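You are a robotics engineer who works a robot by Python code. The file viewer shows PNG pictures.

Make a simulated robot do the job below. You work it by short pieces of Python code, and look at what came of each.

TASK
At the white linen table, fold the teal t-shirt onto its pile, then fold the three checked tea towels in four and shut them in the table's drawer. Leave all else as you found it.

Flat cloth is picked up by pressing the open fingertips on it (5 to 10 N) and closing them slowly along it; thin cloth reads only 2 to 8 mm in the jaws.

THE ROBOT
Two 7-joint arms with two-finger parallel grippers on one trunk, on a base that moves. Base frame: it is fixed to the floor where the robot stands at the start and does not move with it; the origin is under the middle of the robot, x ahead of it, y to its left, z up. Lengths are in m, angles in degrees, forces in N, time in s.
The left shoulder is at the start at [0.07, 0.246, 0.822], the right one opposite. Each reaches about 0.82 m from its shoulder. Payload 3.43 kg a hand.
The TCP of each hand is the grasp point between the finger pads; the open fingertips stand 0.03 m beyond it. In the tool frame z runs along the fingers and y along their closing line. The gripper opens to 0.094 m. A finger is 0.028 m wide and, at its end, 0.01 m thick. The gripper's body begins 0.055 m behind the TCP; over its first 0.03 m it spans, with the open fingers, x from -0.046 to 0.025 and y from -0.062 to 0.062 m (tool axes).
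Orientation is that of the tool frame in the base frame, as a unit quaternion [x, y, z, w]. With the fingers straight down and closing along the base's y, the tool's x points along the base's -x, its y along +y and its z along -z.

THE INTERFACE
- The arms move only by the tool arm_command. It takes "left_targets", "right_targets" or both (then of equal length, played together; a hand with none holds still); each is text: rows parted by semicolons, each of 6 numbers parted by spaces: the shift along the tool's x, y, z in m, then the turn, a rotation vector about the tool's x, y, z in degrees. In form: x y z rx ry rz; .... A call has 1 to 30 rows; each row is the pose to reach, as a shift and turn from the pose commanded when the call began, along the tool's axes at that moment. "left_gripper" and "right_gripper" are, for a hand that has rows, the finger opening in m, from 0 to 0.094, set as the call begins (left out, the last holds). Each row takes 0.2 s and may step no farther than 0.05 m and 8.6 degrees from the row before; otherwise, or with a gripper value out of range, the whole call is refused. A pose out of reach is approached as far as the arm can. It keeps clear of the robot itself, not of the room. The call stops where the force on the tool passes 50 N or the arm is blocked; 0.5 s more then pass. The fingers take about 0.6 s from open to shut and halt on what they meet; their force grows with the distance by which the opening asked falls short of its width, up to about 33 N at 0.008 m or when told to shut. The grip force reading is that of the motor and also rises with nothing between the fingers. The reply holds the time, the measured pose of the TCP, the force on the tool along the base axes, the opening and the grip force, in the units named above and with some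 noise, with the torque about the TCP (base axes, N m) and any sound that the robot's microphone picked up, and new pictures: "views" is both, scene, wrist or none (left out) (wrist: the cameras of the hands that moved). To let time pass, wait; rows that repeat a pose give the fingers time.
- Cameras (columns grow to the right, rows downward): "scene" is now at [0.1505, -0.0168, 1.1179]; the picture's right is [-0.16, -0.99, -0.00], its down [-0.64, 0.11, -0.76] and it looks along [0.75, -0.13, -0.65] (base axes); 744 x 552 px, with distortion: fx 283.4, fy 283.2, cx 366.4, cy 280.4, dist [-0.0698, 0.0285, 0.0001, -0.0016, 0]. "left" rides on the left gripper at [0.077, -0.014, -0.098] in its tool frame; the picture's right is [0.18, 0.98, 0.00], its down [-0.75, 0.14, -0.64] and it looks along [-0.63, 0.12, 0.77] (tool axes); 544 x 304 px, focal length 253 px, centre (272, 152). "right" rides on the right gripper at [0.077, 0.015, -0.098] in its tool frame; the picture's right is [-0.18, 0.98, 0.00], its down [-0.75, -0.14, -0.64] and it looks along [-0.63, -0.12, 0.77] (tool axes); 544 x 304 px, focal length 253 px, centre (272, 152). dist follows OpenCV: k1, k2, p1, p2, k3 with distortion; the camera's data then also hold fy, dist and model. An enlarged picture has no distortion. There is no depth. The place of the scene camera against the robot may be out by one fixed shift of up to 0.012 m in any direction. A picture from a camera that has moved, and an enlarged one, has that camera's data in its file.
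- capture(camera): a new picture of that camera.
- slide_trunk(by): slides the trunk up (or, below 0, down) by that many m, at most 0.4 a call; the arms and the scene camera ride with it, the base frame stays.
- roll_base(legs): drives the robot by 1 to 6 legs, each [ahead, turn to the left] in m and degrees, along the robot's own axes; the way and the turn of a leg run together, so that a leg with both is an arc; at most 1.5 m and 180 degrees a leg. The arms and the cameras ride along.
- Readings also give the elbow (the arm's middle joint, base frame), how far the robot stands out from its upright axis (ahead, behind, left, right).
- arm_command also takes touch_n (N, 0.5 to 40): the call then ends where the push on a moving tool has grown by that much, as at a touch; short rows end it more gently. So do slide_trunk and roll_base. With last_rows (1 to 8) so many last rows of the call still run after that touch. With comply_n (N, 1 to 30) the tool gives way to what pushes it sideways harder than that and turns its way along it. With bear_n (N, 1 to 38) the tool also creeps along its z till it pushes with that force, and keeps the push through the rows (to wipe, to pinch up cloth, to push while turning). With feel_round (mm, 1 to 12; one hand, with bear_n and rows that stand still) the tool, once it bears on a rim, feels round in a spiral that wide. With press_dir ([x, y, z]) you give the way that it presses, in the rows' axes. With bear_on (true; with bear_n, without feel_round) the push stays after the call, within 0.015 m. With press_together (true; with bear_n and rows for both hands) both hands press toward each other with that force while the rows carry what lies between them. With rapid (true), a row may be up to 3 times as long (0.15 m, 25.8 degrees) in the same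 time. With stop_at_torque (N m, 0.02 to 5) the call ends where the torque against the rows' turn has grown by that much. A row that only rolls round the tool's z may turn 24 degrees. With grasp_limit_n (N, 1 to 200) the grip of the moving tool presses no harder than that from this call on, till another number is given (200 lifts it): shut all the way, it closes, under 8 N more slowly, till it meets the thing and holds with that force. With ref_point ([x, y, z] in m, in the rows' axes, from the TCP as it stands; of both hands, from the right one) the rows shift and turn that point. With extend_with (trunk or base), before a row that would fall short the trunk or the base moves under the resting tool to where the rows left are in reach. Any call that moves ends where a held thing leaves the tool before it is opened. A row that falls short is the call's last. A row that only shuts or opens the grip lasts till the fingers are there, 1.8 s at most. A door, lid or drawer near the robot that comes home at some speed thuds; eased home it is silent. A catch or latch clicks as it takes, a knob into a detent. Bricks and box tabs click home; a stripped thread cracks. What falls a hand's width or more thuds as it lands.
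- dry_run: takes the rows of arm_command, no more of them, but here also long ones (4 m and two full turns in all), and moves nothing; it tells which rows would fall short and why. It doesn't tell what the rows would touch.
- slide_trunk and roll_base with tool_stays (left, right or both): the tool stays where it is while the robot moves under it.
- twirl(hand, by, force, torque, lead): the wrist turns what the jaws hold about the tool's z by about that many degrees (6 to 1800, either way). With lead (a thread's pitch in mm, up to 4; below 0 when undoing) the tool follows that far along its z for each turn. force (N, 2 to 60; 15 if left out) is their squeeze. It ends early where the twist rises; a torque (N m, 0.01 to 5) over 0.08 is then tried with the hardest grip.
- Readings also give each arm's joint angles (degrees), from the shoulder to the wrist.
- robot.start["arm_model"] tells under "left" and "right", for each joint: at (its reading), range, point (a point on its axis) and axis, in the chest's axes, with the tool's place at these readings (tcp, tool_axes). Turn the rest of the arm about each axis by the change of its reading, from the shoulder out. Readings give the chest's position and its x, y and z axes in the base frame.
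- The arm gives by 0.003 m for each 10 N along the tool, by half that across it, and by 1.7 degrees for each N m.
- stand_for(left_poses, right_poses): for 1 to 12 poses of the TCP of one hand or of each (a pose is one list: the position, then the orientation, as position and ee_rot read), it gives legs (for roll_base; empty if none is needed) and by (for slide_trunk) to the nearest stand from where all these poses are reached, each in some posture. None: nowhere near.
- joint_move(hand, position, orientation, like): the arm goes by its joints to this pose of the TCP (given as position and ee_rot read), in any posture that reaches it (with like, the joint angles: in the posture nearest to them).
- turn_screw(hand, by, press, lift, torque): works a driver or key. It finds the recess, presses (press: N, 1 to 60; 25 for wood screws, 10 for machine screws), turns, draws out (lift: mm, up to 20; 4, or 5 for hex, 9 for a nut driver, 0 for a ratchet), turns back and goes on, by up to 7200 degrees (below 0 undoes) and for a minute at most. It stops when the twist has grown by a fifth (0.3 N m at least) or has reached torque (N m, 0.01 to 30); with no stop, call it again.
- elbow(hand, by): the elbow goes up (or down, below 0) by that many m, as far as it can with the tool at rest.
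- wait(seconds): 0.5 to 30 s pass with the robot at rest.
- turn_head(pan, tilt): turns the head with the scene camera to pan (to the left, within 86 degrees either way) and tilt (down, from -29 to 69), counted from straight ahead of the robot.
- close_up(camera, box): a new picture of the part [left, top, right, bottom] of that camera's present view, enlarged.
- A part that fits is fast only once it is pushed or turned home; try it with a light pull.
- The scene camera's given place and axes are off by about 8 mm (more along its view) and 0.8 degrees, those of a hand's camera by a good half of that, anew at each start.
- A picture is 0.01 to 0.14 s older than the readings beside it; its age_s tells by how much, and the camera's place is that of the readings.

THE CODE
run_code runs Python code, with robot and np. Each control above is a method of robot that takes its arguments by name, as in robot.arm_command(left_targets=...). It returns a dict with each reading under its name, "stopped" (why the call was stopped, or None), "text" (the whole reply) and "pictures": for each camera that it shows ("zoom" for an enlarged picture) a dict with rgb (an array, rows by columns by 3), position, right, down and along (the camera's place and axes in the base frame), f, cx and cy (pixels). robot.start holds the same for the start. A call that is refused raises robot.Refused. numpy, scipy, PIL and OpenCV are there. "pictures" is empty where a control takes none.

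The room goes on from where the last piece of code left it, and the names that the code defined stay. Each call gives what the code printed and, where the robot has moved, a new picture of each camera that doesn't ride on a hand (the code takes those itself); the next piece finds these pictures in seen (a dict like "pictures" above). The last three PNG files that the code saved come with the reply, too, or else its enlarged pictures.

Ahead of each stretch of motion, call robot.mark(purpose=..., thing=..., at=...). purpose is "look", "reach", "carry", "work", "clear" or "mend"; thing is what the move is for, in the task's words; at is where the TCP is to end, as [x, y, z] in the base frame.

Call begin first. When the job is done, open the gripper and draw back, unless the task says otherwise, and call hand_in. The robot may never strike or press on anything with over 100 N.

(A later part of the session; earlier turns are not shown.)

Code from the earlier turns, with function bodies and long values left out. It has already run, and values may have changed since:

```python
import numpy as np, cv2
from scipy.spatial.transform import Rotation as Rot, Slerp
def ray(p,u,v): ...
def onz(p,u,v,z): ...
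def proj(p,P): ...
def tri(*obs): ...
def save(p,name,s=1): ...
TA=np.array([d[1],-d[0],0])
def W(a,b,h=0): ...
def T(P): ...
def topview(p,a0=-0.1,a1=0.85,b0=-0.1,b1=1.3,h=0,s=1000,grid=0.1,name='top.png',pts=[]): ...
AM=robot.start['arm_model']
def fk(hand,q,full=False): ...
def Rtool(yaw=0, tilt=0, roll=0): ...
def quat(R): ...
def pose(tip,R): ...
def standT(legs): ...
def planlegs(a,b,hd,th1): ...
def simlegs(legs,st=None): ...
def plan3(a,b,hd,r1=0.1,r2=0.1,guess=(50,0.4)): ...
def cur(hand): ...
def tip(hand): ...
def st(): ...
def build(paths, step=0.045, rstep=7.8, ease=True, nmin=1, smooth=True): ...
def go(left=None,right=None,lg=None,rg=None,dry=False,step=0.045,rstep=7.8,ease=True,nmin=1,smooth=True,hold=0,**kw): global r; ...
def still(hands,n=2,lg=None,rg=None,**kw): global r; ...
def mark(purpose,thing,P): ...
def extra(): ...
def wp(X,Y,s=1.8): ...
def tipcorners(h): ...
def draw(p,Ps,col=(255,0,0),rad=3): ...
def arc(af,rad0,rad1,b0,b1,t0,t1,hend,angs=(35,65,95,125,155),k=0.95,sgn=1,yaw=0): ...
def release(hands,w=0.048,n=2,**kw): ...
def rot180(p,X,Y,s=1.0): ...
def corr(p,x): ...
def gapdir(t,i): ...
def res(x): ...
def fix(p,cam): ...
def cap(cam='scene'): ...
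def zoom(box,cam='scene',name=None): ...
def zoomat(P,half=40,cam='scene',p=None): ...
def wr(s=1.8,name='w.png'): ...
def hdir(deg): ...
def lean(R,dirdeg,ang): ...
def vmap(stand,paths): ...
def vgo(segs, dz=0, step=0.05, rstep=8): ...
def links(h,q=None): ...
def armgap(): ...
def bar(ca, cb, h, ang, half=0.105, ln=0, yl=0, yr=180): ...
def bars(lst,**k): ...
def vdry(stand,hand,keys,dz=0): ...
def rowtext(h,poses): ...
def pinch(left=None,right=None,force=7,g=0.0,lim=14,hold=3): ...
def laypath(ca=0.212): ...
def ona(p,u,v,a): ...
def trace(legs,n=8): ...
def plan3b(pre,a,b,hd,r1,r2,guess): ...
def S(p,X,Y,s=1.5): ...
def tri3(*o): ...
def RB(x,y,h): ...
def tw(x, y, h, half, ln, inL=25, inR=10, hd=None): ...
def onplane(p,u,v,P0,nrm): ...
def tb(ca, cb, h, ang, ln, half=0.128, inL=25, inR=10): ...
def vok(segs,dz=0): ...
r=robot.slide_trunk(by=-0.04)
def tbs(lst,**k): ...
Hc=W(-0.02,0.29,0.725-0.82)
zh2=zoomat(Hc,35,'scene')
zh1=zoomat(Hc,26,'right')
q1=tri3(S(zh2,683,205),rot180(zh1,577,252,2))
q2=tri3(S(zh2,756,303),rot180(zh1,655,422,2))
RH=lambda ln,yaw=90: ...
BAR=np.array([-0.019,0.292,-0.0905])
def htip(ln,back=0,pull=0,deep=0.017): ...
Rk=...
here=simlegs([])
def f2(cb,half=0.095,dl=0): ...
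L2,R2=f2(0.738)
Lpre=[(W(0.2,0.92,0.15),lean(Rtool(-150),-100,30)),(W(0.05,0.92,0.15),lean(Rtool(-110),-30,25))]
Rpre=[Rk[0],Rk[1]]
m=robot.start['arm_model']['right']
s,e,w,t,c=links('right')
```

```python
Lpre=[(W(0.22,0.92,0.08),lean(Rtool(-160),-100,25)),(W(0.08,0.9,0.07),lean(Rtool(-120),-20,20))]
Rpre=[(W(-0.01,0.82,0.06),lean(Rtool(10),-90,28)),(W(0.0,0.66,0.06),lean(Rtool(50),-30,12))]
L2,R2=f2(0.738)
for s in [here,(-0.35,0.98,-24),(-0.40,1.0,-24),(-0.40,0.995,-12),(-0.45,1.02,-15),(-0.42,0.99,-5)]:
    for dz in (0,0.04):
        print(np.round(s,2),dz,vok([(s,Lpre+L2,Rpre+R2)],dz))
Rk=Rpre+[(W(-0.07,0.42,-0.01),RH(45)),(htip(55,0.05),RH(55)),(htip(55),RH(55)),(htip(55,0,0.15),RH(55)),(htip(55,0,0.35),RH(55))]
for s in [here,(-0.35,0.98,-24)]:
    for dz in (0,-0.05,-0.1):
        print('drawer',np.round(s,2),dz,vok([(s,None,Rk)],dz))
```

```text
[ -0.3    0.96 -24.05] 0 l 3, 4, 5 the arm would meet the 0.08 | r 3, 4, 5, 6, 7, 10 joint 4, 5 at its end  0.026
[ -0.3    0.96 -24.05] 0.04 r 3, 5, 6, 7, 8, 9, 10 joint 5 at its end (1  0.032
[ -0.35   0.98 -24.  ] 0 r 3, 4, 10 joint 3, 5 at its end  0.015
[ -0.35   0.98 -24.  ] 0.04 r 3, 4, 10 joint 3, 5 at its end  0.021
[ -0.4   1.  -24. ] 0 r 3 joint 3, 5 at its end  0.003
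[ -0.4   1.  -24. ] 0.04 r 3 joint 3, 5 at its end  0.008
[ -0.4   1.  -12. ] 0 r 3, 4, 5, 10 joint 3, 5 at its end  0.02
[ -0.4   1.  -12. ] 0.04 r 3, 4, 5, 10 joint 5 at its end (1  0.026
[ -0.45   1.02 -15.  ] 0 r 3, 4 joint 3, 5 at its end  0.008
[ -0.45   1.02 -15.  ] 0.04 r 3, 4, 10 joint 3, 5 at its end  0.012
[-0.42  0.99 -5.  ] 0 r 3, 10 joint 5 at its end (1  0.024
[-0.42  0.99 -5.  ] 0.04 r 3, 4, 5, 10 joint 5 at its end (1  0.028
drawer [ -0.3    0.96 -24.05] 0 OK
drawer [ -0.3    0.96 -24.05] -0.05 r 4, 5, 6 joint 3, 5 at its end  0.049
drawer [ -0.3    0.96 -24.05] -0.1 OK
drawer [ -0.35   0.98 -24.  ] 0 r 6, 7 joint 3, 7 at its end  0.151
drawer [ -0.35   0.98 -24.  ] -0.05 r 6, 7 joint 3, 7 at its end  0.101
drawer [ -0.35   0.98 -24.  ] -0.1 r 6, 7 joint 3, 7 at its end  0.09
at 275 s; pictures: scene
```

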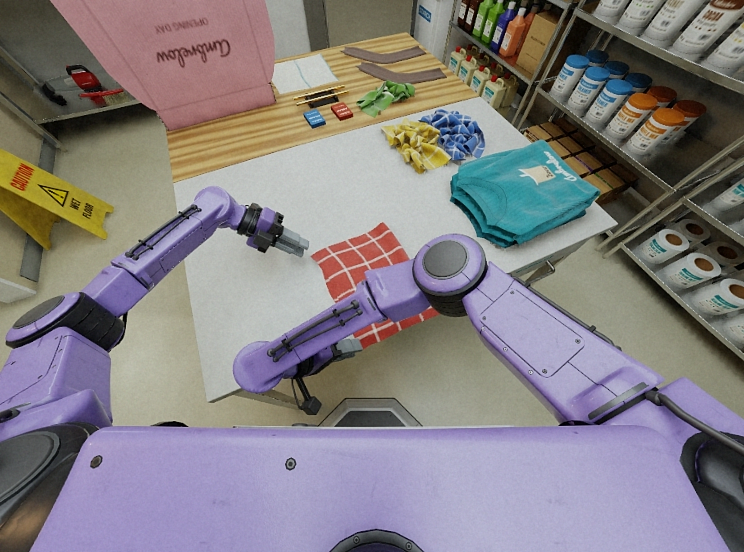

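```python
def rotm(ax,deg):
    t=np.radians(deg); K=np.array([[0,-ax[2],ax[1]],[ax[2],0,-ax[0]],[-ax[1],ax[0],0]]); return np.eye(3)+np.sin(t)*K+(1-np.cos(t))*K@K
def sub1(ax,p,q):
    p=p-ax*(ax@p); q=q-ax*(ax@q); return np.degrees(np.arctan2(ax@np.cross(p,q),p@q))
def sub2(w1,w2,p,q):
    # R(w1,t1)R(w2,t2)p=q
    c=w1@w2; al=(c*(w2@p)-w1@q)/(c*c-1); be=(c*(w1@q)-w2@p)/(c*c-1); x=np.cross(w1,w2)
    g2=(p@p-al*al-be*be-2*al*be*c)/(x@x)
    if g2<0: return []
    o=[]
    for g in (np.sqrt(g2),-np.sqrt(g2)):
        z=al*w1+be*w2+g*x; o.append((sub1(w1,z,q),sub1(w2,p,z)))
    return o
KIN={}
for h in ('left','right'):
    m=AM[h]; ax=[np.array(a)/np.linalg.norm(a) for a in m['axis']]; pt=[np.array(a) for a in m['point']]
    q4s=np.linspace(2,144,143); ws=np.array([pt[3]+rotm(ax[3],v-m['at'][3])@(pt[5]-pt[3])-pt[1] for v in q4s])
    KIN[h]=dict(ax=ax,pt=pt,at=np.array(m['at']),rg=np.array(m['range']),q4s=q4s,d=np.linalg.norm(ws,axis=1),Rt=np.array(m['tool_axes']).T)
print(KIN['right']['d'][[0,10,20,40,90,142]])
def chestframe(stand=None,cz=None):
    C=np.array(r['chest position']); A=np.array(r['chest axes']).T
    if stand is not None:
        a0,b0,h0=simlegs([]); Rz=Rot.from_euler('z',stand[2]-h0,degrees=True).as_matrix()
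        C=W(stand[0],stand[1])+Rz@(C-W(a0,b0)); A=Rz@A
    if cz: C=np.r_[C[:2],cz]
    return C,A
def iks(h,P,R,stand=None,cz=None,q3s=np.arange(-140,141,10)):
    k=KIN[h]; C,A=chestframe(stand,cz); ax,pt,at=k['ax'],k['pt'],k['at']
    w=A.T@(P-0.22*R[:,2]-C)-pt[1]; Rc=A.T@R; d=np.linalg.norm(w)
    i0=int(np.argmax(k['d']))
    if d>k['d'][i0] or d<k['d'][-1]: return []
    q4=np.interp(-d,-k['d'][i0:],k['q4s'][i0:]); R4=rotm(ax[3],q4-at[3]); w4=pt[3]+R4@(pt[5]-pt[3])-pt[1]; out=[]
    wrap=lambda v,i:(v+at[i]-k['rg'][i].mean()+180)%360-180+k['rg'][i].mean()
    for q3 in q3s:
        R3=rotm(ax[2],q3-at[2])
        for t1,t2 in sub2(ax[0],ax[1],R3@w4,w):
            q1,q2=wrap(t1,0),wrap(t2,1)
            if not(k['rg'][0,0]<q1<k['rg'][0,1] and k['rg'][1,0]<q2<k['rg'][1,1]): continue
            Ra=rotm(ax[0],t1)@rotm(ax[1],t2)@R3; M=(Ra@R4).T@Rc@k['Rt'].T
            el=T(C+A@(pt[1]+Ra@(pt[3]-pt[1])))
            for t5,t6 in sub2(ax[4],ax[5],ax[6],M@ax[6]):
                R7=(rotm(ax[4],t5)@rotm(ax[5],t6)).T@M; v=np.cross(ax[6],ax[5]); t7=sub1(ax[6],v,R7@v)
                q=np.array([q1,q2,q3,q4,wrap(t5,4),wrap(t6,5),wrap(t7,6)])
                out.append((q,np.minimum(q-k['rg'][:,0],k['rg'][:,1]-q).min(),el))
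    return out
for s in iks('right',tip('right'),cur('right')[1],q3s=[61.5]): print(s)
print(r['right_joint angles'])
def showik(h,P,R,stand=None,cz=None,q3s=np.arange(0,141,20)):
    for q,mg,el in iks(h,P,R,stand,cz,q3s):
        print(np.round(q),round(mg),np.round(el,2))
print('R grip'); showik('right',*R2[1],(-0.4,1.0,-24))
print('L grip'); showik('left',*L2[1],(-0.4,1.0,-24))
```

```text
[0.625  0.6268 0.6239 0.604  0.4772 0.2529]
(array([  74.4695,  -22.7827,   61.5   ,   83.5233,  -38.5604, -154.7333,  154.9516]), np.float64(0.21730746666094092), array([-0.0476,  0.7305,  0.3081]))
(array([  74.4695,  -22.7827,   61.5   ,   83.5233,    9.7072,  154.7395, -156.7783]), np.float64(0.21730746666094092), array([-0.0476,  0.7305,  0.3081]))
[74.6, -22.8, 61.5, 83.6, -38.7, -154.6, 154.8]
R grip
[ 109.   -3.    0.  116. -179.  -74.  108.] -15 [-0.16  0.64  0.46]
[ 109.   -3.    0.  116.  -41.   74. -113.] 20 [-0.16  0.64  0.46]
[103.  33.  20. 116. 170. -59.  68.] -6 [-0.26  0.51  0.42]
[ 103.   33.   20.  116.  -41.   59. -143.] 28 [-0.26  0.51  0.42]
[ 89.  51.  40. 116. 170. -49.  42.] -6 [-0.33  0.47  0.36]
[  89.   51.   40.  116.  -36.   49. -164.] 8 [-0.33  0.47  0.36]
[ 72.  59.  60. 116. 172. -44.  25.] -8 [-0.38  0.47  0.32]
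[  72.   59.   60.  116.  -31.   44. -178.] -6 [-0.38  0.47  0.32]
[ 54.  62.  80. 116. 175. -42.  11.] -11 [-0.41  0.47  0.29]
[ 54.  62.  80. 116. -26.  42. 170.] 2 [-0.41  0.47  0.29]
[ 36.  62. 100. 116. 179. -39.  -2.] -15 [-0.43  0.48  0.27]
[ 36.  62. 100. 116. -21.  40. 158.] 14 [-0.43  0.48  0.27]
[  18.   59.  120.  116. -175.  -38.  -17.] -11 [-0.46  0.5   0.24]
[ 18.  59. 120. 116. -15.  38. 143.] 27 [-0.46  0.5   0.24]
[   2.   51.  140.  116. -167.  -38.  -38.] -3 [-0.49  0.54  0.2 ]
[  2.  51. 140. 116.  -6.  38. 123.] 7 [-0.49  0.54  0.2 ]
L grip
[  93.  -19.   40.   98.  -91. -108.  102.] 4 [-0.03  0.98  0.38]
[  93.  -19.   40.   98.   20.  108. -147.] 4 [-0.03  0.98  0.38]
[  69.    1.   60.   98. -107. -135.   97.] 24 [0.01 1.07 0.27]
[ 69.   1.  60.  98. -27. 135. 176.] -4 [0.01 1.07 0.27]
[  46.    9.   80.   98. -130. -141.   80.] 23 [-0.03  1.13  0.19]
[ 46.   9.  80.  98. -60. 141. 150.] 22 [-0.03  1.13  0.19]
[  24.    9.  100.   98. -162. -131.   53.] 2 [-0.1   1.16  0.13]
[ 24.   9. 100.  98. -77. 131. 138.] 32 [-0.1   1.16  0.13]
[   2.    1.  120.   98.  163. -109.   25.] 1 [-0.21  1.17  0.1 ]
[  2.   1. 120.  98. -88. 109. 135.] 24 [-0.21  1.17  0.1 ]
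[-22. -19. 140.  98. 123. -77.   0.] 4 [-0.34  1.12  0.14]
[ -22.  -19.  140.   98. -100.   77.  137.] 4 [-0.34  1.12  0.14]
at 275 s; pictures: none, as the robot has not moved
```

```python
def marg(h,keys,stand=None,cz=None,br=-1,q3s=np.arange(30,121,10)):
    o=[]
    for P,R in keys:
        s=[mg for q,mg,el in iks(h,P,R,stand,cz,q3s) if q[5]*br>0]
        o.append(int(max(s)) if s else -99)
    return o
def f2(cb,half=0.095,inL=0,inR=0,ln=55):
    ks=[(-0.05,cb,0.0,90,ln),(0.003,cb,-0.005,90,ln),(0.0,cb,0.15,90,35),(-0.03,cb,0.30,90,10),(0.08,cb,0.2,90,10),(0.16,cb,0.14,90,15),(0.08,cb,0.10,90,35),(0.0,cb,0.01,90,ln)]
    return tbs(ks,half=half,inL=inL,inR=inR)
for s in [here,(-0.35,0.98,-24),(-0.40,1.0,-24)]:
    for ln in (55,70):
        for iL,iR in ((20,-20),(30,-30)):
            L2,R2=f2(0.738,inL=iL,inR=iR,ln=ln)
            print(np.round(s,2),ln,iL,marg('left',L2,s),marg('right',R2,s),vok([(s,Lpre+L2,Rpre+R2)]))
```

```text
[ -0.3    0.96 -24.05] 55 20 [27, 26, 0, 4, 9, 18, 7, 23] [6, 8, -99, 5, 24, 40, 12, 8] l 3, 4, 5, 6, 7, 8, 9, 10 the arm would meet the 0.086 | r 5, 6, 7 joint 4 at its end (1  0.07
[ -0.3    0.96 -24.05] 55 30 [23, 22, -99, -99, 3, 14, 3, 20] [12, 18, -99, 6, 26, 42, 15, 15] l 3, 5, 6, 7, 8, 9, 10 the arm would meet the 0.084 | r 5, 6 joint 4 at its end (1  0.026
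[ -0.3    0.96 -24.05] 70 20 [36, 35, 0, 4, 9, 18, 7, 33] [16, 21, -99, 5, 24, 40, 12, 18] l 5, 6, 7, 8, 9, 10 the arm would meet the 0.094 | r 5, 6, 7 joint 4 at its end (1  0.072
[ -0.3    0.96 -24.05] 70 30 [33, 31, -99, -99, 3, 14, 3, 28] [19, 24, -99, 6, 26, 42, 15, 21] l 5, 6, 7, 8, 9, 10 the arm would meet the 0.088 | r 5, 6 joint 4 at its end (1  0.034
[ -0.35   0.98 -24.  ] 55 20 [27, 28, 5, 11, 19, 29, 14, 26] [1, 8, 2, 15, 36, 48, 22, 9] OK
[ -0.35   0.98 -24.  ] 55 30 [24, 24, 0, 4, 13, 25, 10, 22] [16, 23, 5, 15, 37, 43, 25, 20] OK
[ -0.35   0.98 -24.  ] 70 20 [37, 28, 5, 11, 19, 29, 14, 27] [20, 20, 2, 15, 36, 48, 22, 18] OK
[ -0.35   0.98 -24.  ] 70 30 [33, 32, 0, 4, 13, 25, 10, 30] [22, 23, 5, 15, 37, 43, 25, 25] OK
[ -0.4   1.  -24. ] 55 20 [25, 29, 12, 19, 29, 41, 23, 30] [3, 8, 12, 26, 49, 41, 33, 9] OK
[ -0.4   1.  -24. ] 55 30 [22, 19, 7, 12, 24, 37, 19, 22] [22, 27, 15, 25, 45, 37, 36, 28] OK
[ -0.4   1.  -24. ] 70 20 [28, 27, 12, 19, 29, 41, 23, 28] [19, 15, 12, 26, 49, 41, 33, 12] OK
[ -0.4   1.  -24. ] 70 30 [32, 27, 7, 12, 24, 37, 19, 27] [17, 19, 15, 25, 45, 37, 36, 20] OK
at 275 s; pictures: scene
```

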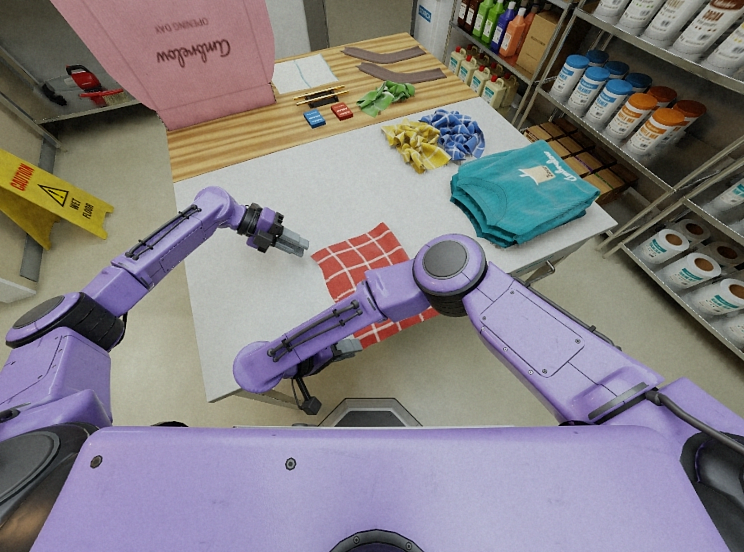

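```python
def RHs(ln,sl): return lean(lean(Rtool(90),90,sl),0,ln)
def hkey(ln,sl,back=0,pull=0,deep=0.016,b=None):
    R=RHs(ln,sl); return (W(BAR[0]-pull,BAR[1] if b is None else b,BAR[2])+(deep-back)*R[:,2],R)
for ln in (50,60,70):
    for sl in (0,-15,-30):
        ks=[hkey(ln,sl,0.05),hkey(ln,sl),hkey(ln,sl,0,0.1),hkey(ln,sl,0,0.2),hkey(ln,sl,0,0.3),hkey(ln,sl,0,0.38),hkey(ln,sl,0.05,0.38)]
        print(ln,sl,marg('right',ks),vok([(here,None,Rpre+[(W(-0.07,0.44,-0.01),RHs(40,sl))]+ks)]))
```

```text
50 0 [38, 38, 42, 41, 38, 32, 30] r 4, 5, 6 joint 3, 5 at its end  0.121
50 -15 [55, 63, 61, 61, 59, 53, 51] r 3, 5, 8, 9, 10 joint 5 at its end (1  0.023
50 -30 [10, 13, 30, 41, 46, 46, 40] r 3 joint 5 at its end (1  0.025
60 0 [43, 40, 42, 39, 32, 20, 15] OK
60 -15 [61, 67, 67, 63, 52, 42, 40] r 3, 5, 6 joint 5 at its end (1  0.023
60 -30 [31, 36, 42, 46, 47, 45, 39] r 3 joint 5 at its end (1  0.025
70 0 [39, 37, 37, 32, 21, -99, -99] r 4, 9, 10 the arm can't take tha 0.143
70 -15 [66, 60, 62, 53, 42, 29, 25] r 3, 5, 6 joint 5 at its end (1  0.023
70 -30 [40, 45, 47, 47, 46, 42, 36] r 3 joint 5 at its end (1  0.025
at 275 s; pictures: scene
```

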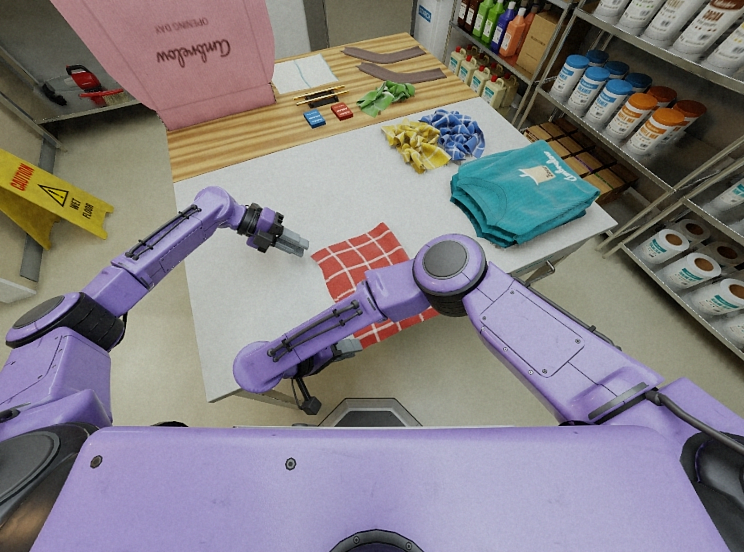

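```python
def showk(h,keys,stand=None,cz=None,q3s=[50,70,90]):
    for P,R in keys:
        print(np.round(T(P),2),' | '.join(str([int(v) for v in q[2:]]) for q,mg,el in iks(h,P,R,stand,cz,q3s) if q[5]<0))
for ln,sl in ((60,0),(60,-15),(60,-30),(70,-30),(70,-40)):
    print(ln,sl)
    showk('right',Rpre+[(W(-0.07,0.44,-0.01),RHs(40,sl)),(W(-0.09,0.44,-0.01),RHs(65,sl)),hkey(ln,sl,0.05),hkey(ln,sl),hkey(ln,sl,0,0.2),hkey(ln,sl,0,0.35)])
```

```text
60 0
[-0.01  0.82  0.06] [50, 110, -47, -71, 94] | [70, 110, -58, -126, 121]
[-0.    0.66  0.06] [50, 132, -93, -73, 37] | [70, 132, -93, -88, 36] | [90, 132, -94, -100, 35]
[-0.07  0.44 -0.01] [50, 118, -121, -13, -73] | [70, 118, -131, -10, -62] | [90, 118, -142, -8, -50]
[-0.09  0.44 -0.01] [50, 109, 81, -39, 93] | [70, 109, 84, -41, 92] | [90, 109, 85, -42, 92]
[-0.05  0.29 -0.07] [50, 67, 70, -48, 130] | [70, 67, 59, -44, 133] | [90, 67, 49, -41, 136]
[-0.01  0.29 -0.1 ] [50, 56, 76, -49, 132] | [70, 56, 60, -44, 135] | [90, 56, 45, -40, 140]
[-0.21  0.29 -0.1 ] [50, 61, 82, -72, 132] | [70, 61, 74, -68, 133] | [90, 61, 67, -66, 134]
[-0.36  0.29 -0.1 ] [50, 41, 109, -103, 146] | [50, 41, -38, -99, -178] | [70, 41, 97, -98, 145] | [90, 41, 86, -95, 145]
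60 -15
[-0.01  0.82  0.06] [50, 110, -47, -71, 94] | [70, 110, -58, -126, 121]
[-0.    0.66  0.06] [50, 132, -93, -73, 37] | [70, 132, -93, -88, 36] | [90, 132, -94, -100, 35]
[-0.07  0.44 -0.01] [50, 125, -174, -35, -9] | [70, 125, -176, -35, -6] | [90, 125, -177, -35, -3]
[-0.09  0.44 -0.01] [50, 116, 119, -52, 64] | [70, 116, 119, -53, 64] | [90, 116, 120, -53, 65]
[-0.05  0.3  -0.07] [50, 82, 105, -41, 90] | [70, 82, 99, -37, 88] | [90, 82, 94, -33, 88]
[-0.01  0.29 -0.1 ] [50, 70, 108, -42, 95] | [70, 70, 98, -35, 93] | [90, 70, 88, -30, 93]
[-0.21  0.29 -0.1 ] [50, 75, 100, -63, 109] | [70, 75, 95, -60, 108] | [90, 75, 91, -58, 108]
[-0.36  0.29 -0.1 ] [50, 60, 114, -92, 127] | [70, 60, 107, -88, 126] | [90, 60, 101, -85, 125]
60 -30
[-0.01  0.82  0.06] [50, 110, -47, -71, 94] | [70, 110, -58, -126, 121]
[-0.    0.66  0.06] [50, 132, -93, -73, 37] | [70, 132, -93, -88, 36] | [90, 132, -94, -100, 35]
[-0.07  0.44 -0.01] [50, 128, -175, -66, 12] | [70, 128, -175, -65, 10] | [90, 128, -175, -65, 9]
[-0.09  0.44 -0.01] [50, 120, 147, -77, 56] | [70, 120, 145, -75, 55] | [90, 120, 144, -73, 53]
[-0.04  0.31 -0.08] [50, 89, 142, -55, 64] | [70, 89, 138, -51, 59] | [90, 89, 135, -47, 55]
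[-0.01  0.28 -0.1 ] [50, 77, 143, -52, 69] | [70, 77, 137, -46, 62] | [90, 77, 132, -41, 56]
[-0.21  0.28 -0.1 ] [50, 83, 125, -67, 89] | [70, 83, 121, -64, 87] | [90, 83, 118, -61, 86]
[-0.36  0.28 -0.1 ] [50, 71, 130, -90, 112] | [70, 71, 124, -86, 110] | [90, 71, 120, -83, 109]
70 -30
[-0.01  0.82  0.06] [50, 110, -47, -71, 94] | [70, 110, -58, -126, 121]
[-0.    0.66  0.06] [50, 132, -93, -73, 37] | [70, 132, -93, -88, 36] | [90, 132, -94, -100, 35]
[-0.07  0.44 -0.01] [50, 128, -175, -66, 12] | [70, 128, -175, -65, 10] | [90, 128, -175, -65, 9]
[-0.09  0.44 -0.01] [50, 120, 147, -77, 56] | [70, 120, 145, -75, 55] | [90, 120, 144, -73, 53]
[-0.05  0.31 -0.08] [50, 82, 139, -68, 83] | [70, 82, 132, -62, 78] | [90, 82, 126, -57, 74]
[-0.01  0.28 -0.1 ] [50, 70, 140, -64, 86] | [70, 70, 130, -57, 80] | [90, 70, 122, -51, 76]
[-0.21  0.28 -0.1 ] [50, 76, 131, -83, 104] | [70, 76, 124, -78, 101] | [90, 76, 118, -74, 99]
[-0.36  0.28 -0.1 ] [50, 61, 142, -106, 128] | [70, 61, 132, -100, 124] | [90, 61, 124, -95, 122]
70 -40
[-0.01  0.82  0.06] [50, 110, -47, -71, 94] | [70, 110, -58, -126, 121]
[-0.    0.66  0.06] [50, 132, -93, -73, 37] | [70, 132, -93, -88, 36] | [90, 132, -94, -100, 35]
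[-0.07  0.44 -0.01] [50, 126, -167, -87, 24] | [70, 126, -169, -86, 20] | [90, 126, -171, -85, 16]
[-0.09  0.44 -0.01] [50, 120, 164, -96, 60] | [70, 120, 160, -92, 55] | [90, 120, 157, -88, 51]
[-0.04  0.31 -0.08] [50, 84, 157, -79, 77] | [70, 84, 149, -73, 70] | [90, 84, 143, -68, 65]
[-0.01  0.28 -0.09] [50, 72, 157, -72, 79] | [70, 72, 148, -66, 72] | [90, 72, 140, -60, 65]
[-0.21  0.28 -0.09] [50, 80, 146, -88, 97] | [70, 80, 139, -83, 93] | [90, 80, 133, -78, 90]
[-0.36  0.28 -0.09] [50, 68, 152, -106, 121] | [70, 68, 143, -101, 117] | [90, 68, 135, -96, 114]
at 275 s; pictures: none, as the robot has not moved
```

```python
def showk(h,keys,stand=None,cz=None,q3s=[50,70,90],br=0):
    for P,R in keys:
        print(np.round(T(P),2),' | '.join(str([int(v) for v in q[2:]]) for q,mg,el in iks(h,P,R,stand,cz,q3s) if q[5]*br>=0 and q[0]>0))
for ln,sl in ((60,0),(60,-10)):
    ks=Rpre+[(W(-0.06,0.46,0.0),RHs(35,3)),hkey(ln,sl,0.05),hkey(ln,sl),hkey(ln,sl,0,0.2),hkey(ln,sl,0,0.35)]
    showk('right',ks[2:],q3s=[70])
    d=go(right=ks[:4],dry=True); d=go(right=ks,dry=True)
```

```text
[-0.06  0.46  0.  ] [70, 120, -109, -21, -75] | [70, 120, 59, 21, 93]
[-0.05  0.29 -0.07] [70, 67, 59, -44, 133] | [70, 67, -143, 44, -69]
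[-0.01  0.29 -0.1 ] [70, 56, 60, -44, 135] | [70, 56, -142, 44, -67]
[-0.21  0.29 -0.1 ] [70, 61, 74, -68, 133] | [70, 61, -143, 68, -84]
[-0.36  0.29 -0.1 ] [70, 41, 97, -98, 145] | [70, 41, -143, 98, -94]
20 rows: right hand would fall short: row 17 (row 17: the arm can't take that pose from this posture; short by 0.018 m and 3.0 degrees; another posture of the arm reaches the last pose; with extend_with the robot looks for a place from which the rows are in reach)
29 rows: right hand would fall short: row 17, 20, 21, 22, 26, 27, 28, 29 (row 17: joint 7 at its end (1 is at the shoulder); short by 0.01 m and 1.0 degrees; another posture of the arm reaches the last pose; with extend_with the robot looks for a place from which the rows are in reach)
[-0.06  0.46  0.  ] [70, 120, -109, -21, -75] | [70, 120, 59, 21, 93]
[-0.05  0.3  -0.07] [70, 78, 84, -36, 104] | [70, 78, -114, 36, -94]
[-0.01  0.29 -0.1 ] [70, 66, 83, -36, 108] | [70, 66, -115, 36, -90]
[-0.21  0.29 -0.1 ] [70, 71, 87, -62, 117] | [70, 71, -126, 62, -96]
[-0.36  0.29 -0.1 ] [70, 55, 102, -90, 132] | [70, 55, -130, 90, -101]
20 rows: right hand would fall short: row 17 (row 17: joint 5 at its end (1 is at the shoulder); short by 0.01 m and 2.0 degrees; another posture of the arm reaches the last pose; with extend_with the robot looks for a place from which the rows are in reach)
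29 rows: every row is in reach
at 275 s; pictures: scene
```

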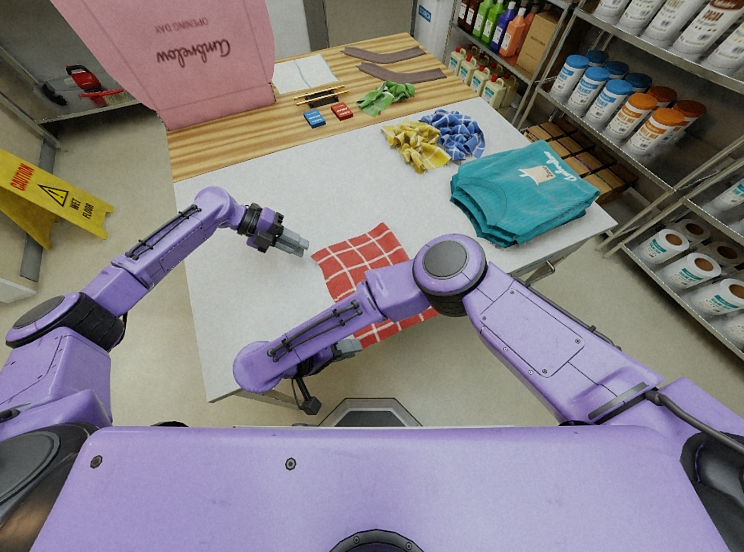

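```python
for ln,sl in ((38,10),(38,0),(38,-15),(38,-30),(38,-45)):
    print(ln,sl)
    showk('right',[hkey(ln,sl,0.05),hkey(ln,sl),hkey(ln,sl,0,0.2),hkey(ln,sl,0,0.35)],q3s=[70])
print('flipped')
def RHf(ln,sl): return lean(lean(Rtool(-90),90,sl),0,ln)
for ln,sl in ((50,0),(50,-15)):
    ks=[(P,R@Rot.from_euler('z',180,degrees=True).as_matrix()) for P,R in [hkey(ln,sl,0.05),hkey(ln,sl),hkey(ln,sl,0,0.2),hkey(ln,sl,0,0.35)]]
    showk('right',ks,q3s=[70])
L2,R2=f2(0.738,inL=20,inR=-20,ln=70)
showk('right',R2,stand=(-0.38,0.998,-24),q3s=[70])
```

```text
38 10
[-0.04  0.29 -0.06] [70, 64, -3, -42, -167] | [70, 64, 154, 42, -9]
[-0.01  0.29 -0.1 ] [70, 53, 3, -41, -172] | [70, 53, 161, 41, -13]
[-0.21  0.29 -0.1 ] [70, 66, 23, -49, 163] | [70, 66, 177, 49, -42]
[-0.36  0.29 -0.1 ] [70, 56, 51, -70, 150] | [70, 56, -168, 70, -68]
38 0
[-0.04  0.29 -0.06] [70, 78, -19, -21, -164] | [70, 78, 150, 21, 4]
[-0.01  0.29 -0.1 ] [70, 66, -5, -21, -174] | [70, 66, 163, 21, -5]
[-0.21  0.29 -0.1 ] [70, 77, 31, -32, 146] | [70, 77, -165, 32, -50]
[-0.36  0.29 -0.1 ] [70, 67, 59, -57, 134] | [70, 67, -151, 57, -76]
38 -15
[-0.04  0.3  -0.06] [70, 91, -165, -11, -24] | [70, 91, 8, 11, 149]
[-0.01  0.29 -0.1 ] [70, 78, 179, -7, -7] | [70, 78, -4, 7, 168]
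[-0.21  0.29 -0.1 ] [70, 88, 85, -21, 86] | [70, 88, -105, 21, -104]
[-0.36  0.29 -0.1 ] [70, 80, 85, -48, 104] | [70, 80, -120, 48, -100]
38 -30
[-0.04  0.31 -0.07] [70, 98, -178, -39, 3] | [70, 98, -18, 39, 163]
[-0.01  0.28 -0.1 ] [70, 83, 178, -34, 6] | [70, 83, -18, 34, 169]
[-0.21  0.28 -0.1 ] [70, 95, 137, -37, 44] | [70, 95, -61, 37, -154]
[-0.36  0.28 -0.1 ] [70, 88, 118, -54, 78] | [70, 88, -90, 54, -130]
38 -45
[-0.03  0.32 -0.07] [70, 97, -172, -67, 16] | [70, 97, -29, 67, 159]
[-0.01  0.28 -0.1 ] [70, 83, -174, -59, 16] | [70, 83, -26, 59, 164]
[-0.21  0.28 -0.1 ] [70, 97, 160, -61, 38] | [70, 97, -52, 61, -174]
[-0.36  0.28 -0.1 ] [70, 92, 144, -70, 65] | [70, 92, -73, 70, -153]
flipped
[-0.05  0.29 -0.07] [70, 74, 35, -28, -33] | [70, 74, -159, 28, 131]
[-0.01  0.29 -0.1 ] [70, 63, 39, -30, -34] | [70, 63, -155, 30, 130]
[-0.21  0.29 -0.1 ] [70, 70, 58, -51, -46] | [70, 70, -148, 51, 106]
[-0.36  0.29 -0.1 ] [70, 56, 79, -79, -43] | [70, 56, -145, 79, 91]
[-0.04  0.3  -0.07] [70, 88, 108, -19, -112] | [70, 88, -81, 19, 57]
[-0.01  0.29 -0.1 ] [70, 75, 103, -19, -103] | [70, 75, -86, 19, 67]
[-0.21  0.29 -0.1 ] [70, 82, 88, -42, -80] | [70, 82, -113, 42, 77]
[-0.36  0.29 -0.1 ] [70, 70, 96, -70, -64] | [70, 70, -122, 70, 76]
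[-0.05  0.64  0.  ] [70, 121, 159, -88, 45] | [70, 121, -72, 88, 173]
[ 0.    0.64 -0.01] [70, 114, 165, -85, 44] | [70, 114, -63, 85, 174]
[0.   0.64 0.15] [70, 135, -111, -94, 10] | [70, 135, 11, 94, 133]
[-0.03  0.64  0.3 ] [70, 122, -46, -112, -4] | [70, 122, 59, 112, 101]
[0.08 0.64 0.2 ] [70, 99, -65, -101, -12] | [70, 99, 51, 101, 104]
[0.16 0.64 0.14] [70, 80, -78, -89, -19] | [70, 80, 48, 89, 106]
[0.08 0.64 0.1 ] [70, 115, -116, -85, 6] | [70, 115, 13, 85, 136]
[0.   0.64 0.01] [70, 117, 166, -86, 43] | [70, 117, -63, 86, 172]
at 275 s; pictures: none, as the robot has not moved
```

```python
def hkey(ln,sl,back=0,pull=0,deep=0.016,b=None):
    R=RHf(ln,sl); return (W(BAR[0]-pull,BAR[1] if b is None else b,BAR[2])+(deep-back)*R[:,2],R)
ln,sl=55,0
Rap=[(W(-0.01,0.82,0.07),lean(Rtool(-12),-90,28)),(W(-0.02,0.64,0.065),lean(Rtool(-50),20,10)),(W(-0.05,0.44,0.0),RHf(38,14)),hkey(ln,sl,0.055)]
ks=Rap+[hkey(ln,sl),hkey(ln,sl,0,0.2),hkey(ln,sl,0,0.36)]
showk('right',ks,q3s=[50,70],br=-1)
d=go(right=Rap,dry=True); d=go(right=ks,dry=True)
```

```text
[-0.01  0.82  0.07] [70, 110, -57, -124, 143]
[-0.02  0.64  0.07] [50, 133, -89, -67, 119] | [70, 133, -89, -77, 119]
[-0.05  0.44  0.  ] [50, 108, -49, -27, 47] | [70, 108, -47, -25, 45]
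[-0.05  0.29 -0.07] [50, 72, 59, -39, -46] | [70, 72, 48, -36, -42]
[-0.01  0.29 -0.1 ] [50, 60, 67, -41, -45] | [70, 60, 51, -36, -41]
[-0.21  0.29 -0.1 ] [50, 66, 73, -62, -48] | [70, 66, 66, -59, -47]
[-0.37  0.29 -0.1 ] [50, 47, 99, -95, -38] | [50, 47, -42, -95, 3] | [70, 47, 90, -91, -38]
21 rows: every row is in reach
30 rows: every row is in reach
at 275 s; pictures: scene
```

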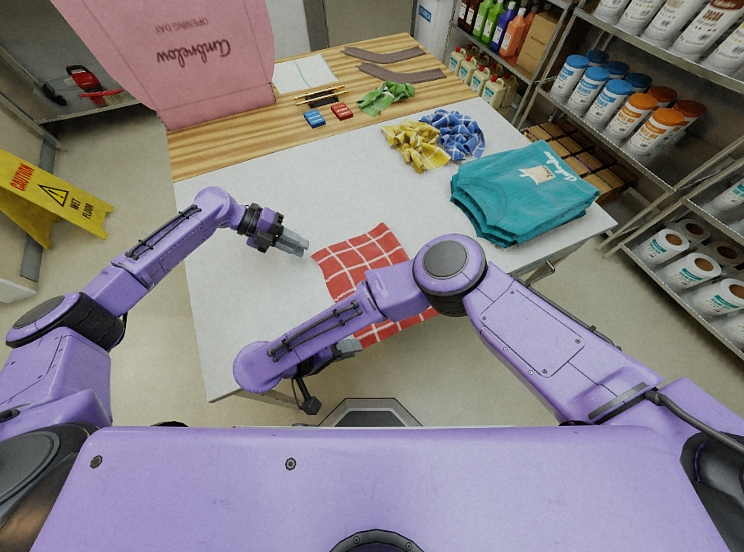

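```python
mark('reach',"table's drawer handle",hkey(ln,sl)[0])
go(right=Rap,rg=0.034)
st(); wr()
zh3=zoomat(Hc,35,'scene'); save(zh3,'z2.png',1.2)
```

```text
left tip [0.2685 0.8897 0.0405] zdir [-0.41 -0.67 -0.61] w 0.0181 gf 0.1 F [0.7, 2.0, 1.1] q [50.1, 45.0, 116.7, 70.8, -36.5, -84.5, -136.3] elb [0.1  1.26 0.26]
right tip [-0.0484  0.2923 -0.0702] zdir [ 0.82  0.01 -0.57] w 0.034 gf 0.1 F [-0.4, -1.1, 0.2] q [33.8, 76.7, 95.0, 70.9, 36.2, -33.9, -36.4] elb [-0.4   0.44  0.32]
t 280.0 stopped None base [ -0.3006   0.9614 -24.0454] chest z 1.2155
at 280 s; pictures: scene, w.png, z2.png
```

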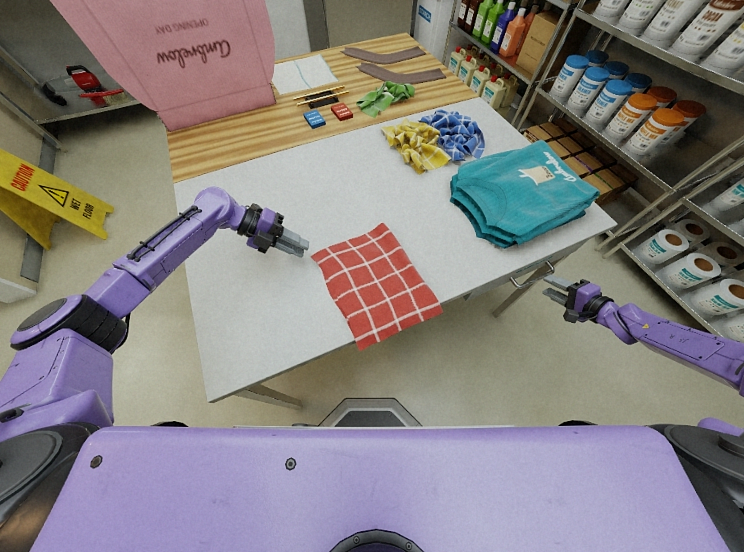

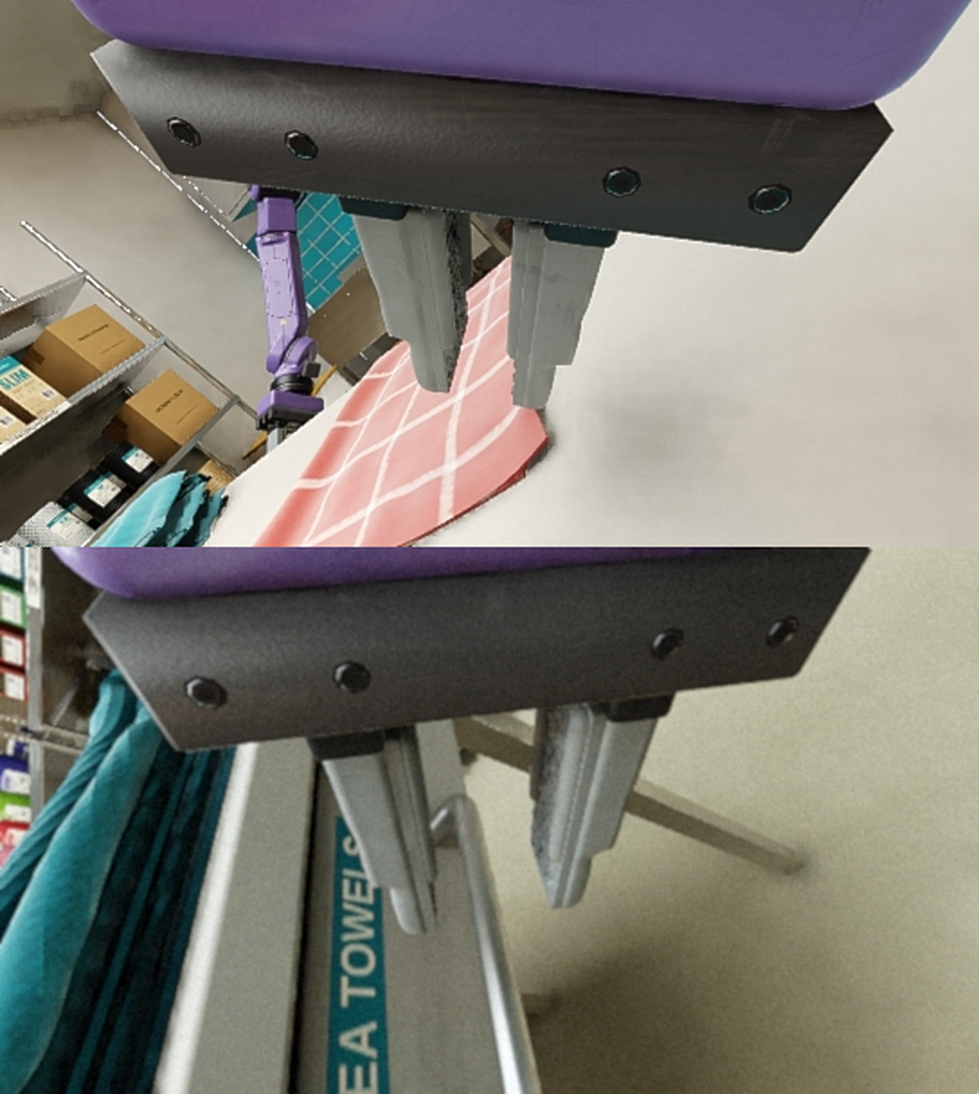

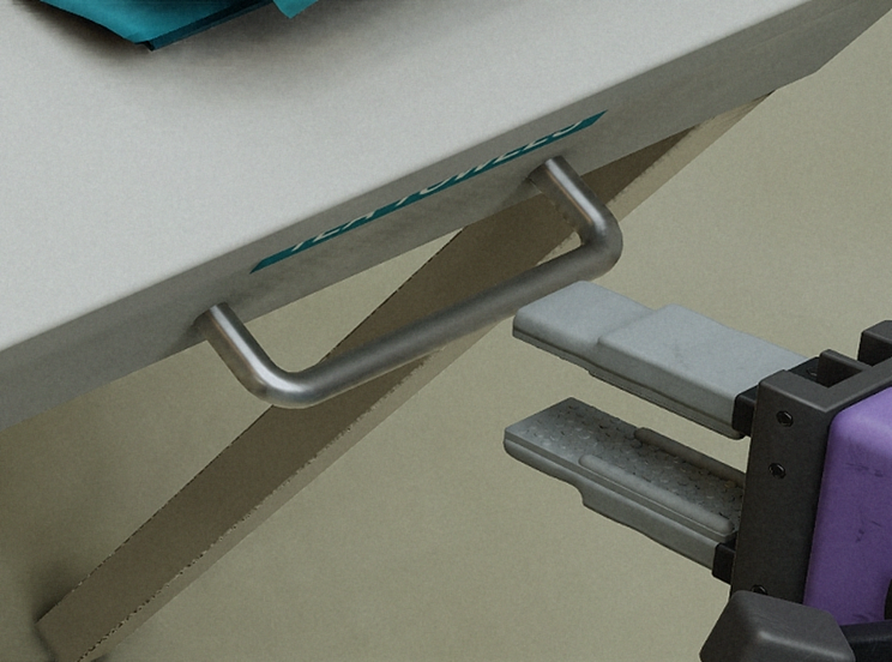

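```python
for X,Y in ((474,860),(490,950),(513,1080)):
    print(ona(*wp(X,Y),-0.019))
tri3(wp(455,803),S(zh3,604,243,1.2))
zr=zoomat(W(0.13,0.74,0),75); topview(zr,-0.08,0.35,0.55,0.95,h=0.004,s=2000,grid=0.05)
print(T(tip('right')),T(hkey(ln,sl,0.055)[0]))
```

```text
[-0.019   0.2597 -0.0899]
[-0.019   0.3017 -0.089 ]
[-0.019   0.3455 -0.088 ]
[-0.0154  0.2234 -0.0881] [0.0001 0.0001]
[-0.0484  0.2923 -0.0702] [-0.0509  0.292  -0.0681]
at 280 s; pictures: top.png
```

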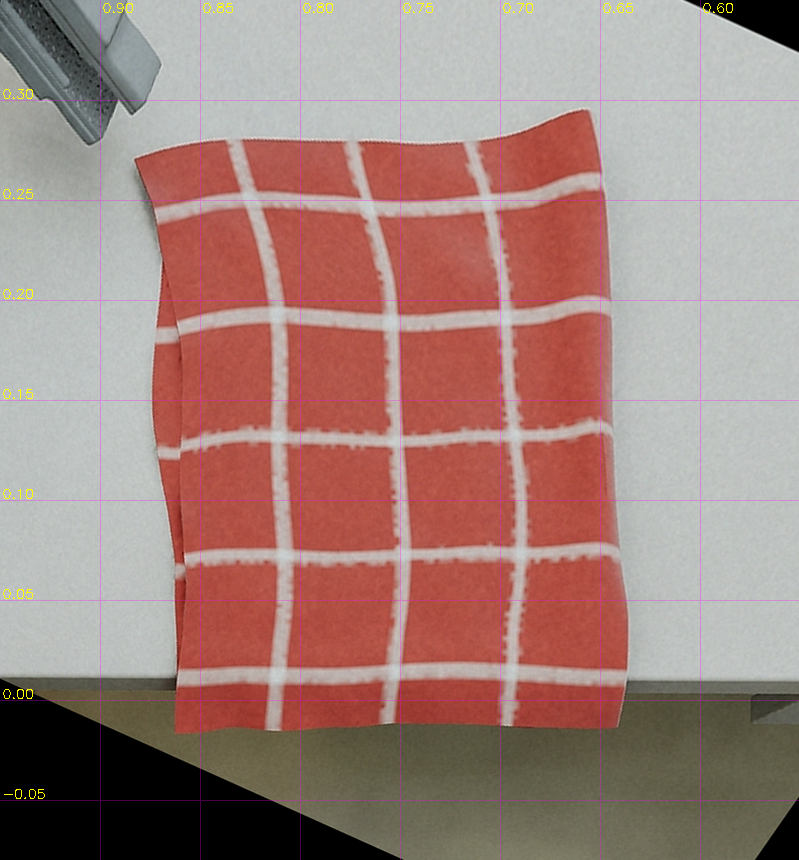

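```python
BAR=np.array([-0.0178,0.292,-0.0888])
go(right=[hkey(ln,sl)],step=0.025)
still(['right'],n=2,rg=0.0,grasp_limit_n=200)
st()
if r['right_opening']>0.006 if 'right_opening' in r else True:
    P0=tip('right'); Rh=cur('right')[1]
    mark('work',"table's drawer",P0-0.3*TA)
    go(right=[(P0-0.15*TA,Rh)],step=0.025,comply_n=8)
    st()
print([k for k in r.keys()])
p=cap('scene'); save(p,'s.png',1.5); wr()
```

```text
left tip [0.2684 0.8894 0.0406] zdir [-0.41 -0.67 -0.61] w 0.0181 gf 0.0 F [0.6, 2.3, 1.3] q [50.1, 45.1, 116.7, 70.8, -36.5, -84.5, -136.2] elb [0.1  1.26 0.26]
right tip [-0.006   0.2926 -0.1005] zdir [ 0.82 -0.   -0.58] w 0.0118 gf 33.3 F [-3.1, 2.2, 0.4] q [37.2, 66.5, 93.4, 60.3, 32.8, -33.1, -33.3] elb [-0.36  0.44  0.28]
t 282.2 stopped None base [ -0.3006   0.9614 -24.1454] chest z 1.2155
left tip [0.2689 0.8894 0.0403] zdir [-0.42 -0.67 -0.61] w 0.0181 gf 0.0 F [0.3, 2.0, 1.5] q [50.2, 44.9, 116.7, 70.8, -36.5, -84.4, -136.2] elb [0.1  1.26 0.26]
right tip [-0.1515  0.2935 -0.0999] zdir [ 0.82  0.   -0.57] w 0.0118 gf 33.4 F [5.1, 0.6, 0.2] q [20.5, 79.3, 94.3, 67.0, 54.6, -50.1, -45.3] elb [-0.42  0.44  0.32]
t 284.4 stopped None base [ -0.3005   0.9614 -24.0454] chest z 1.2155
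['stopped', 'text', 'time', 'left_position', 'left_ee_rot', 'left_force', 'left_wrist_torque', 'left_width', 'left_grip_force', 'left_joint angles', 'left_elbow', 'right_position', 'right_ee_rot', 'right_force', 'right_wrist_torque', 'right_width', 'right_grip_force', 'right_joint angles', 'right_elbow', "right joints allow a turn about the tool's z of", 'trunk travel left (down, up)', 'robot x, y, heading', 'stands out', 'chest position', 'chest axes', 'head pan, tilt', 'pictures']
at 284 s; pictures: scene, s.png, w.png
```

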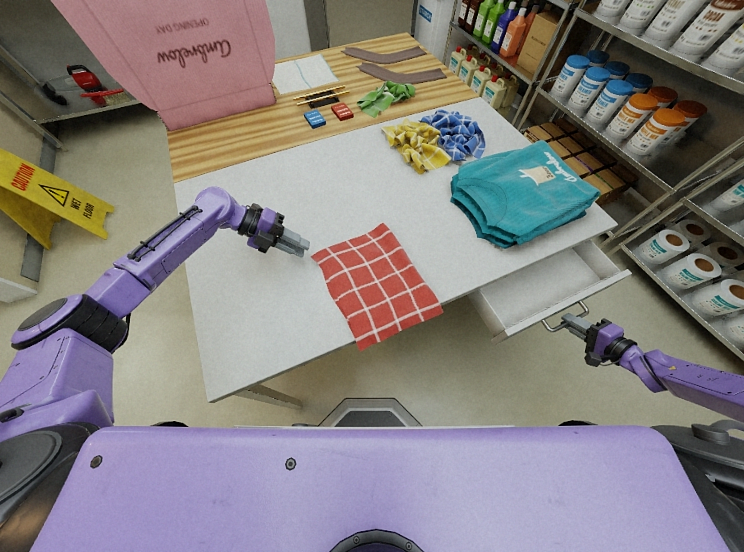

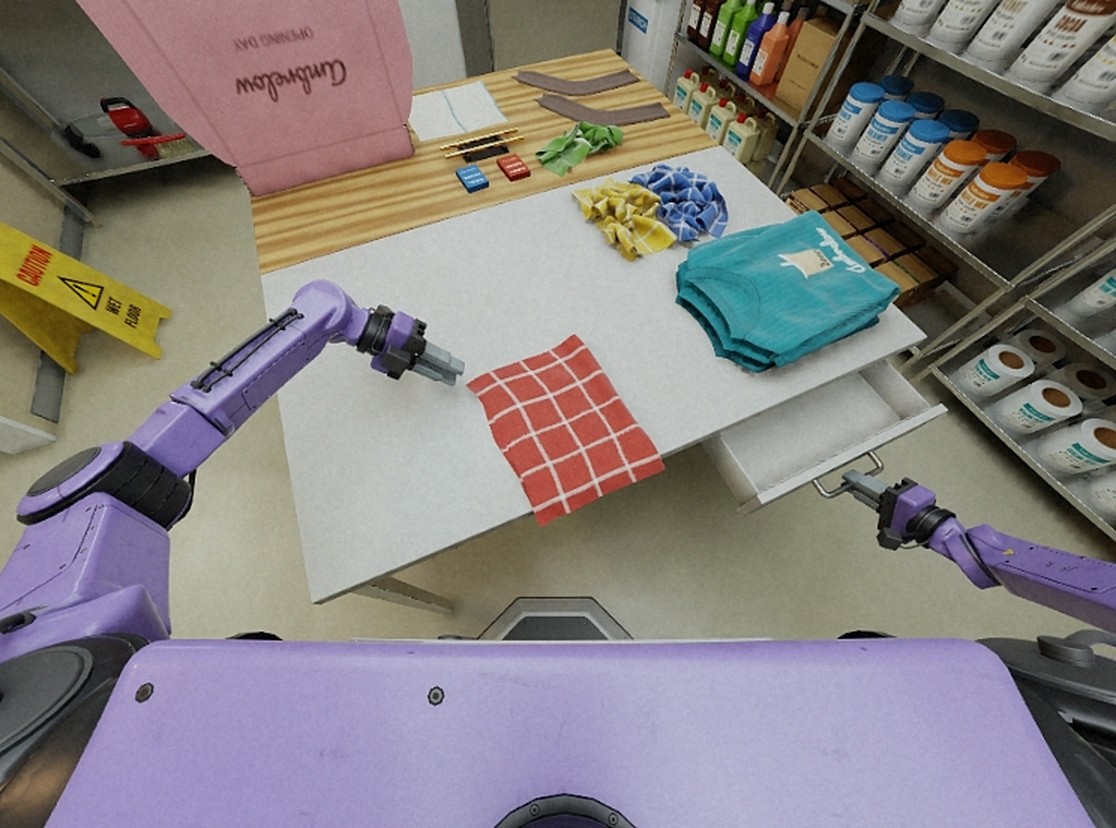

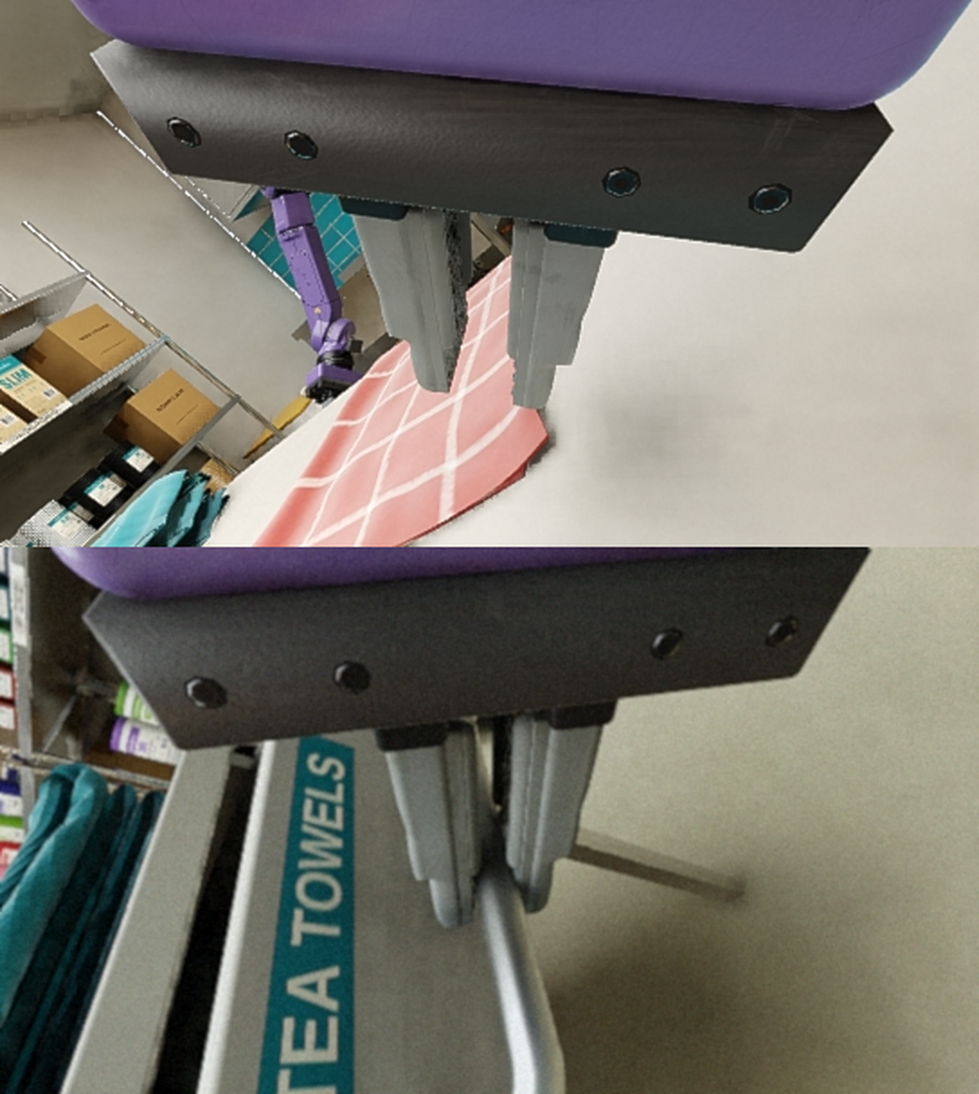

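```python
P1=tip('right')
go(right=[(P1-0.205*TA,Rh)],step=0.03,comply_n=8,touch_n=9)
st(); print(r['text'][:400])
p=cap('scene'); save(p,'s.png',1.5)
zd=zoomat(W(-0.15,0.29,-0.08),85); save(zd,'z.png',1.5)
```

```text
STOPPED stopped in row 8 (right hand): the force on the tool changed by as much as was asked; the commanded pose now lies on the row's line, as far along as the tool got
left tip [0.2676 0.8901 0.0414] zdir [-0.41 -0.67 -0.61] w 0.0181 gf 0.1 F [0.9, 2.2, 1.7] q [50.2, 44.9, 116.7, 70.8, -36.5, -84.4, -136.2] elb [0.1  1.26 0.26]
right tip [-0.3365  0.2944 -0.0994] zdir [ 0.82  0.   -0.57] w 0.0118 gf 32.4 F [0.3, -2.0, 0.0] q [4.2, 80.0, 83.5, 54.2, 80.2, -82.6, -42.2] elb [-0.45  0.45  0.31]
t 292.8 stopped stopped in row 8 (right hand): the force on the tool changed by as much as was asked; the commanded pose now lies on the row's line, as far along as the tool got base [ -0.3005   0.9614 -23.9454] chest z 1.2156
time: 292.8
left_position: [1.0663, 0.4091, 0.8798]
left_ee_rot: [0.875, -0.203, -0.244, 0.365]
left_force: [0.9, 2.2, 1.7]
left_wrist_torque: [-0.03, -0.04, 0.12]
left_width: 0.0181
left_grip_force: 0.1
left_joint angles: [50.2, 44.9, 116.7, 70.8, -36.5, -84.4, -136.2]
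left_elbow: [0.988, 0.79, 1.081]
right_position: [0.2851, -0.015, 0.7378]
right_ee_rot: [0.706, 0.538, 0.28, 0.367]
right_force:
at 293 s; pictures: scene, s.png, z.png
```

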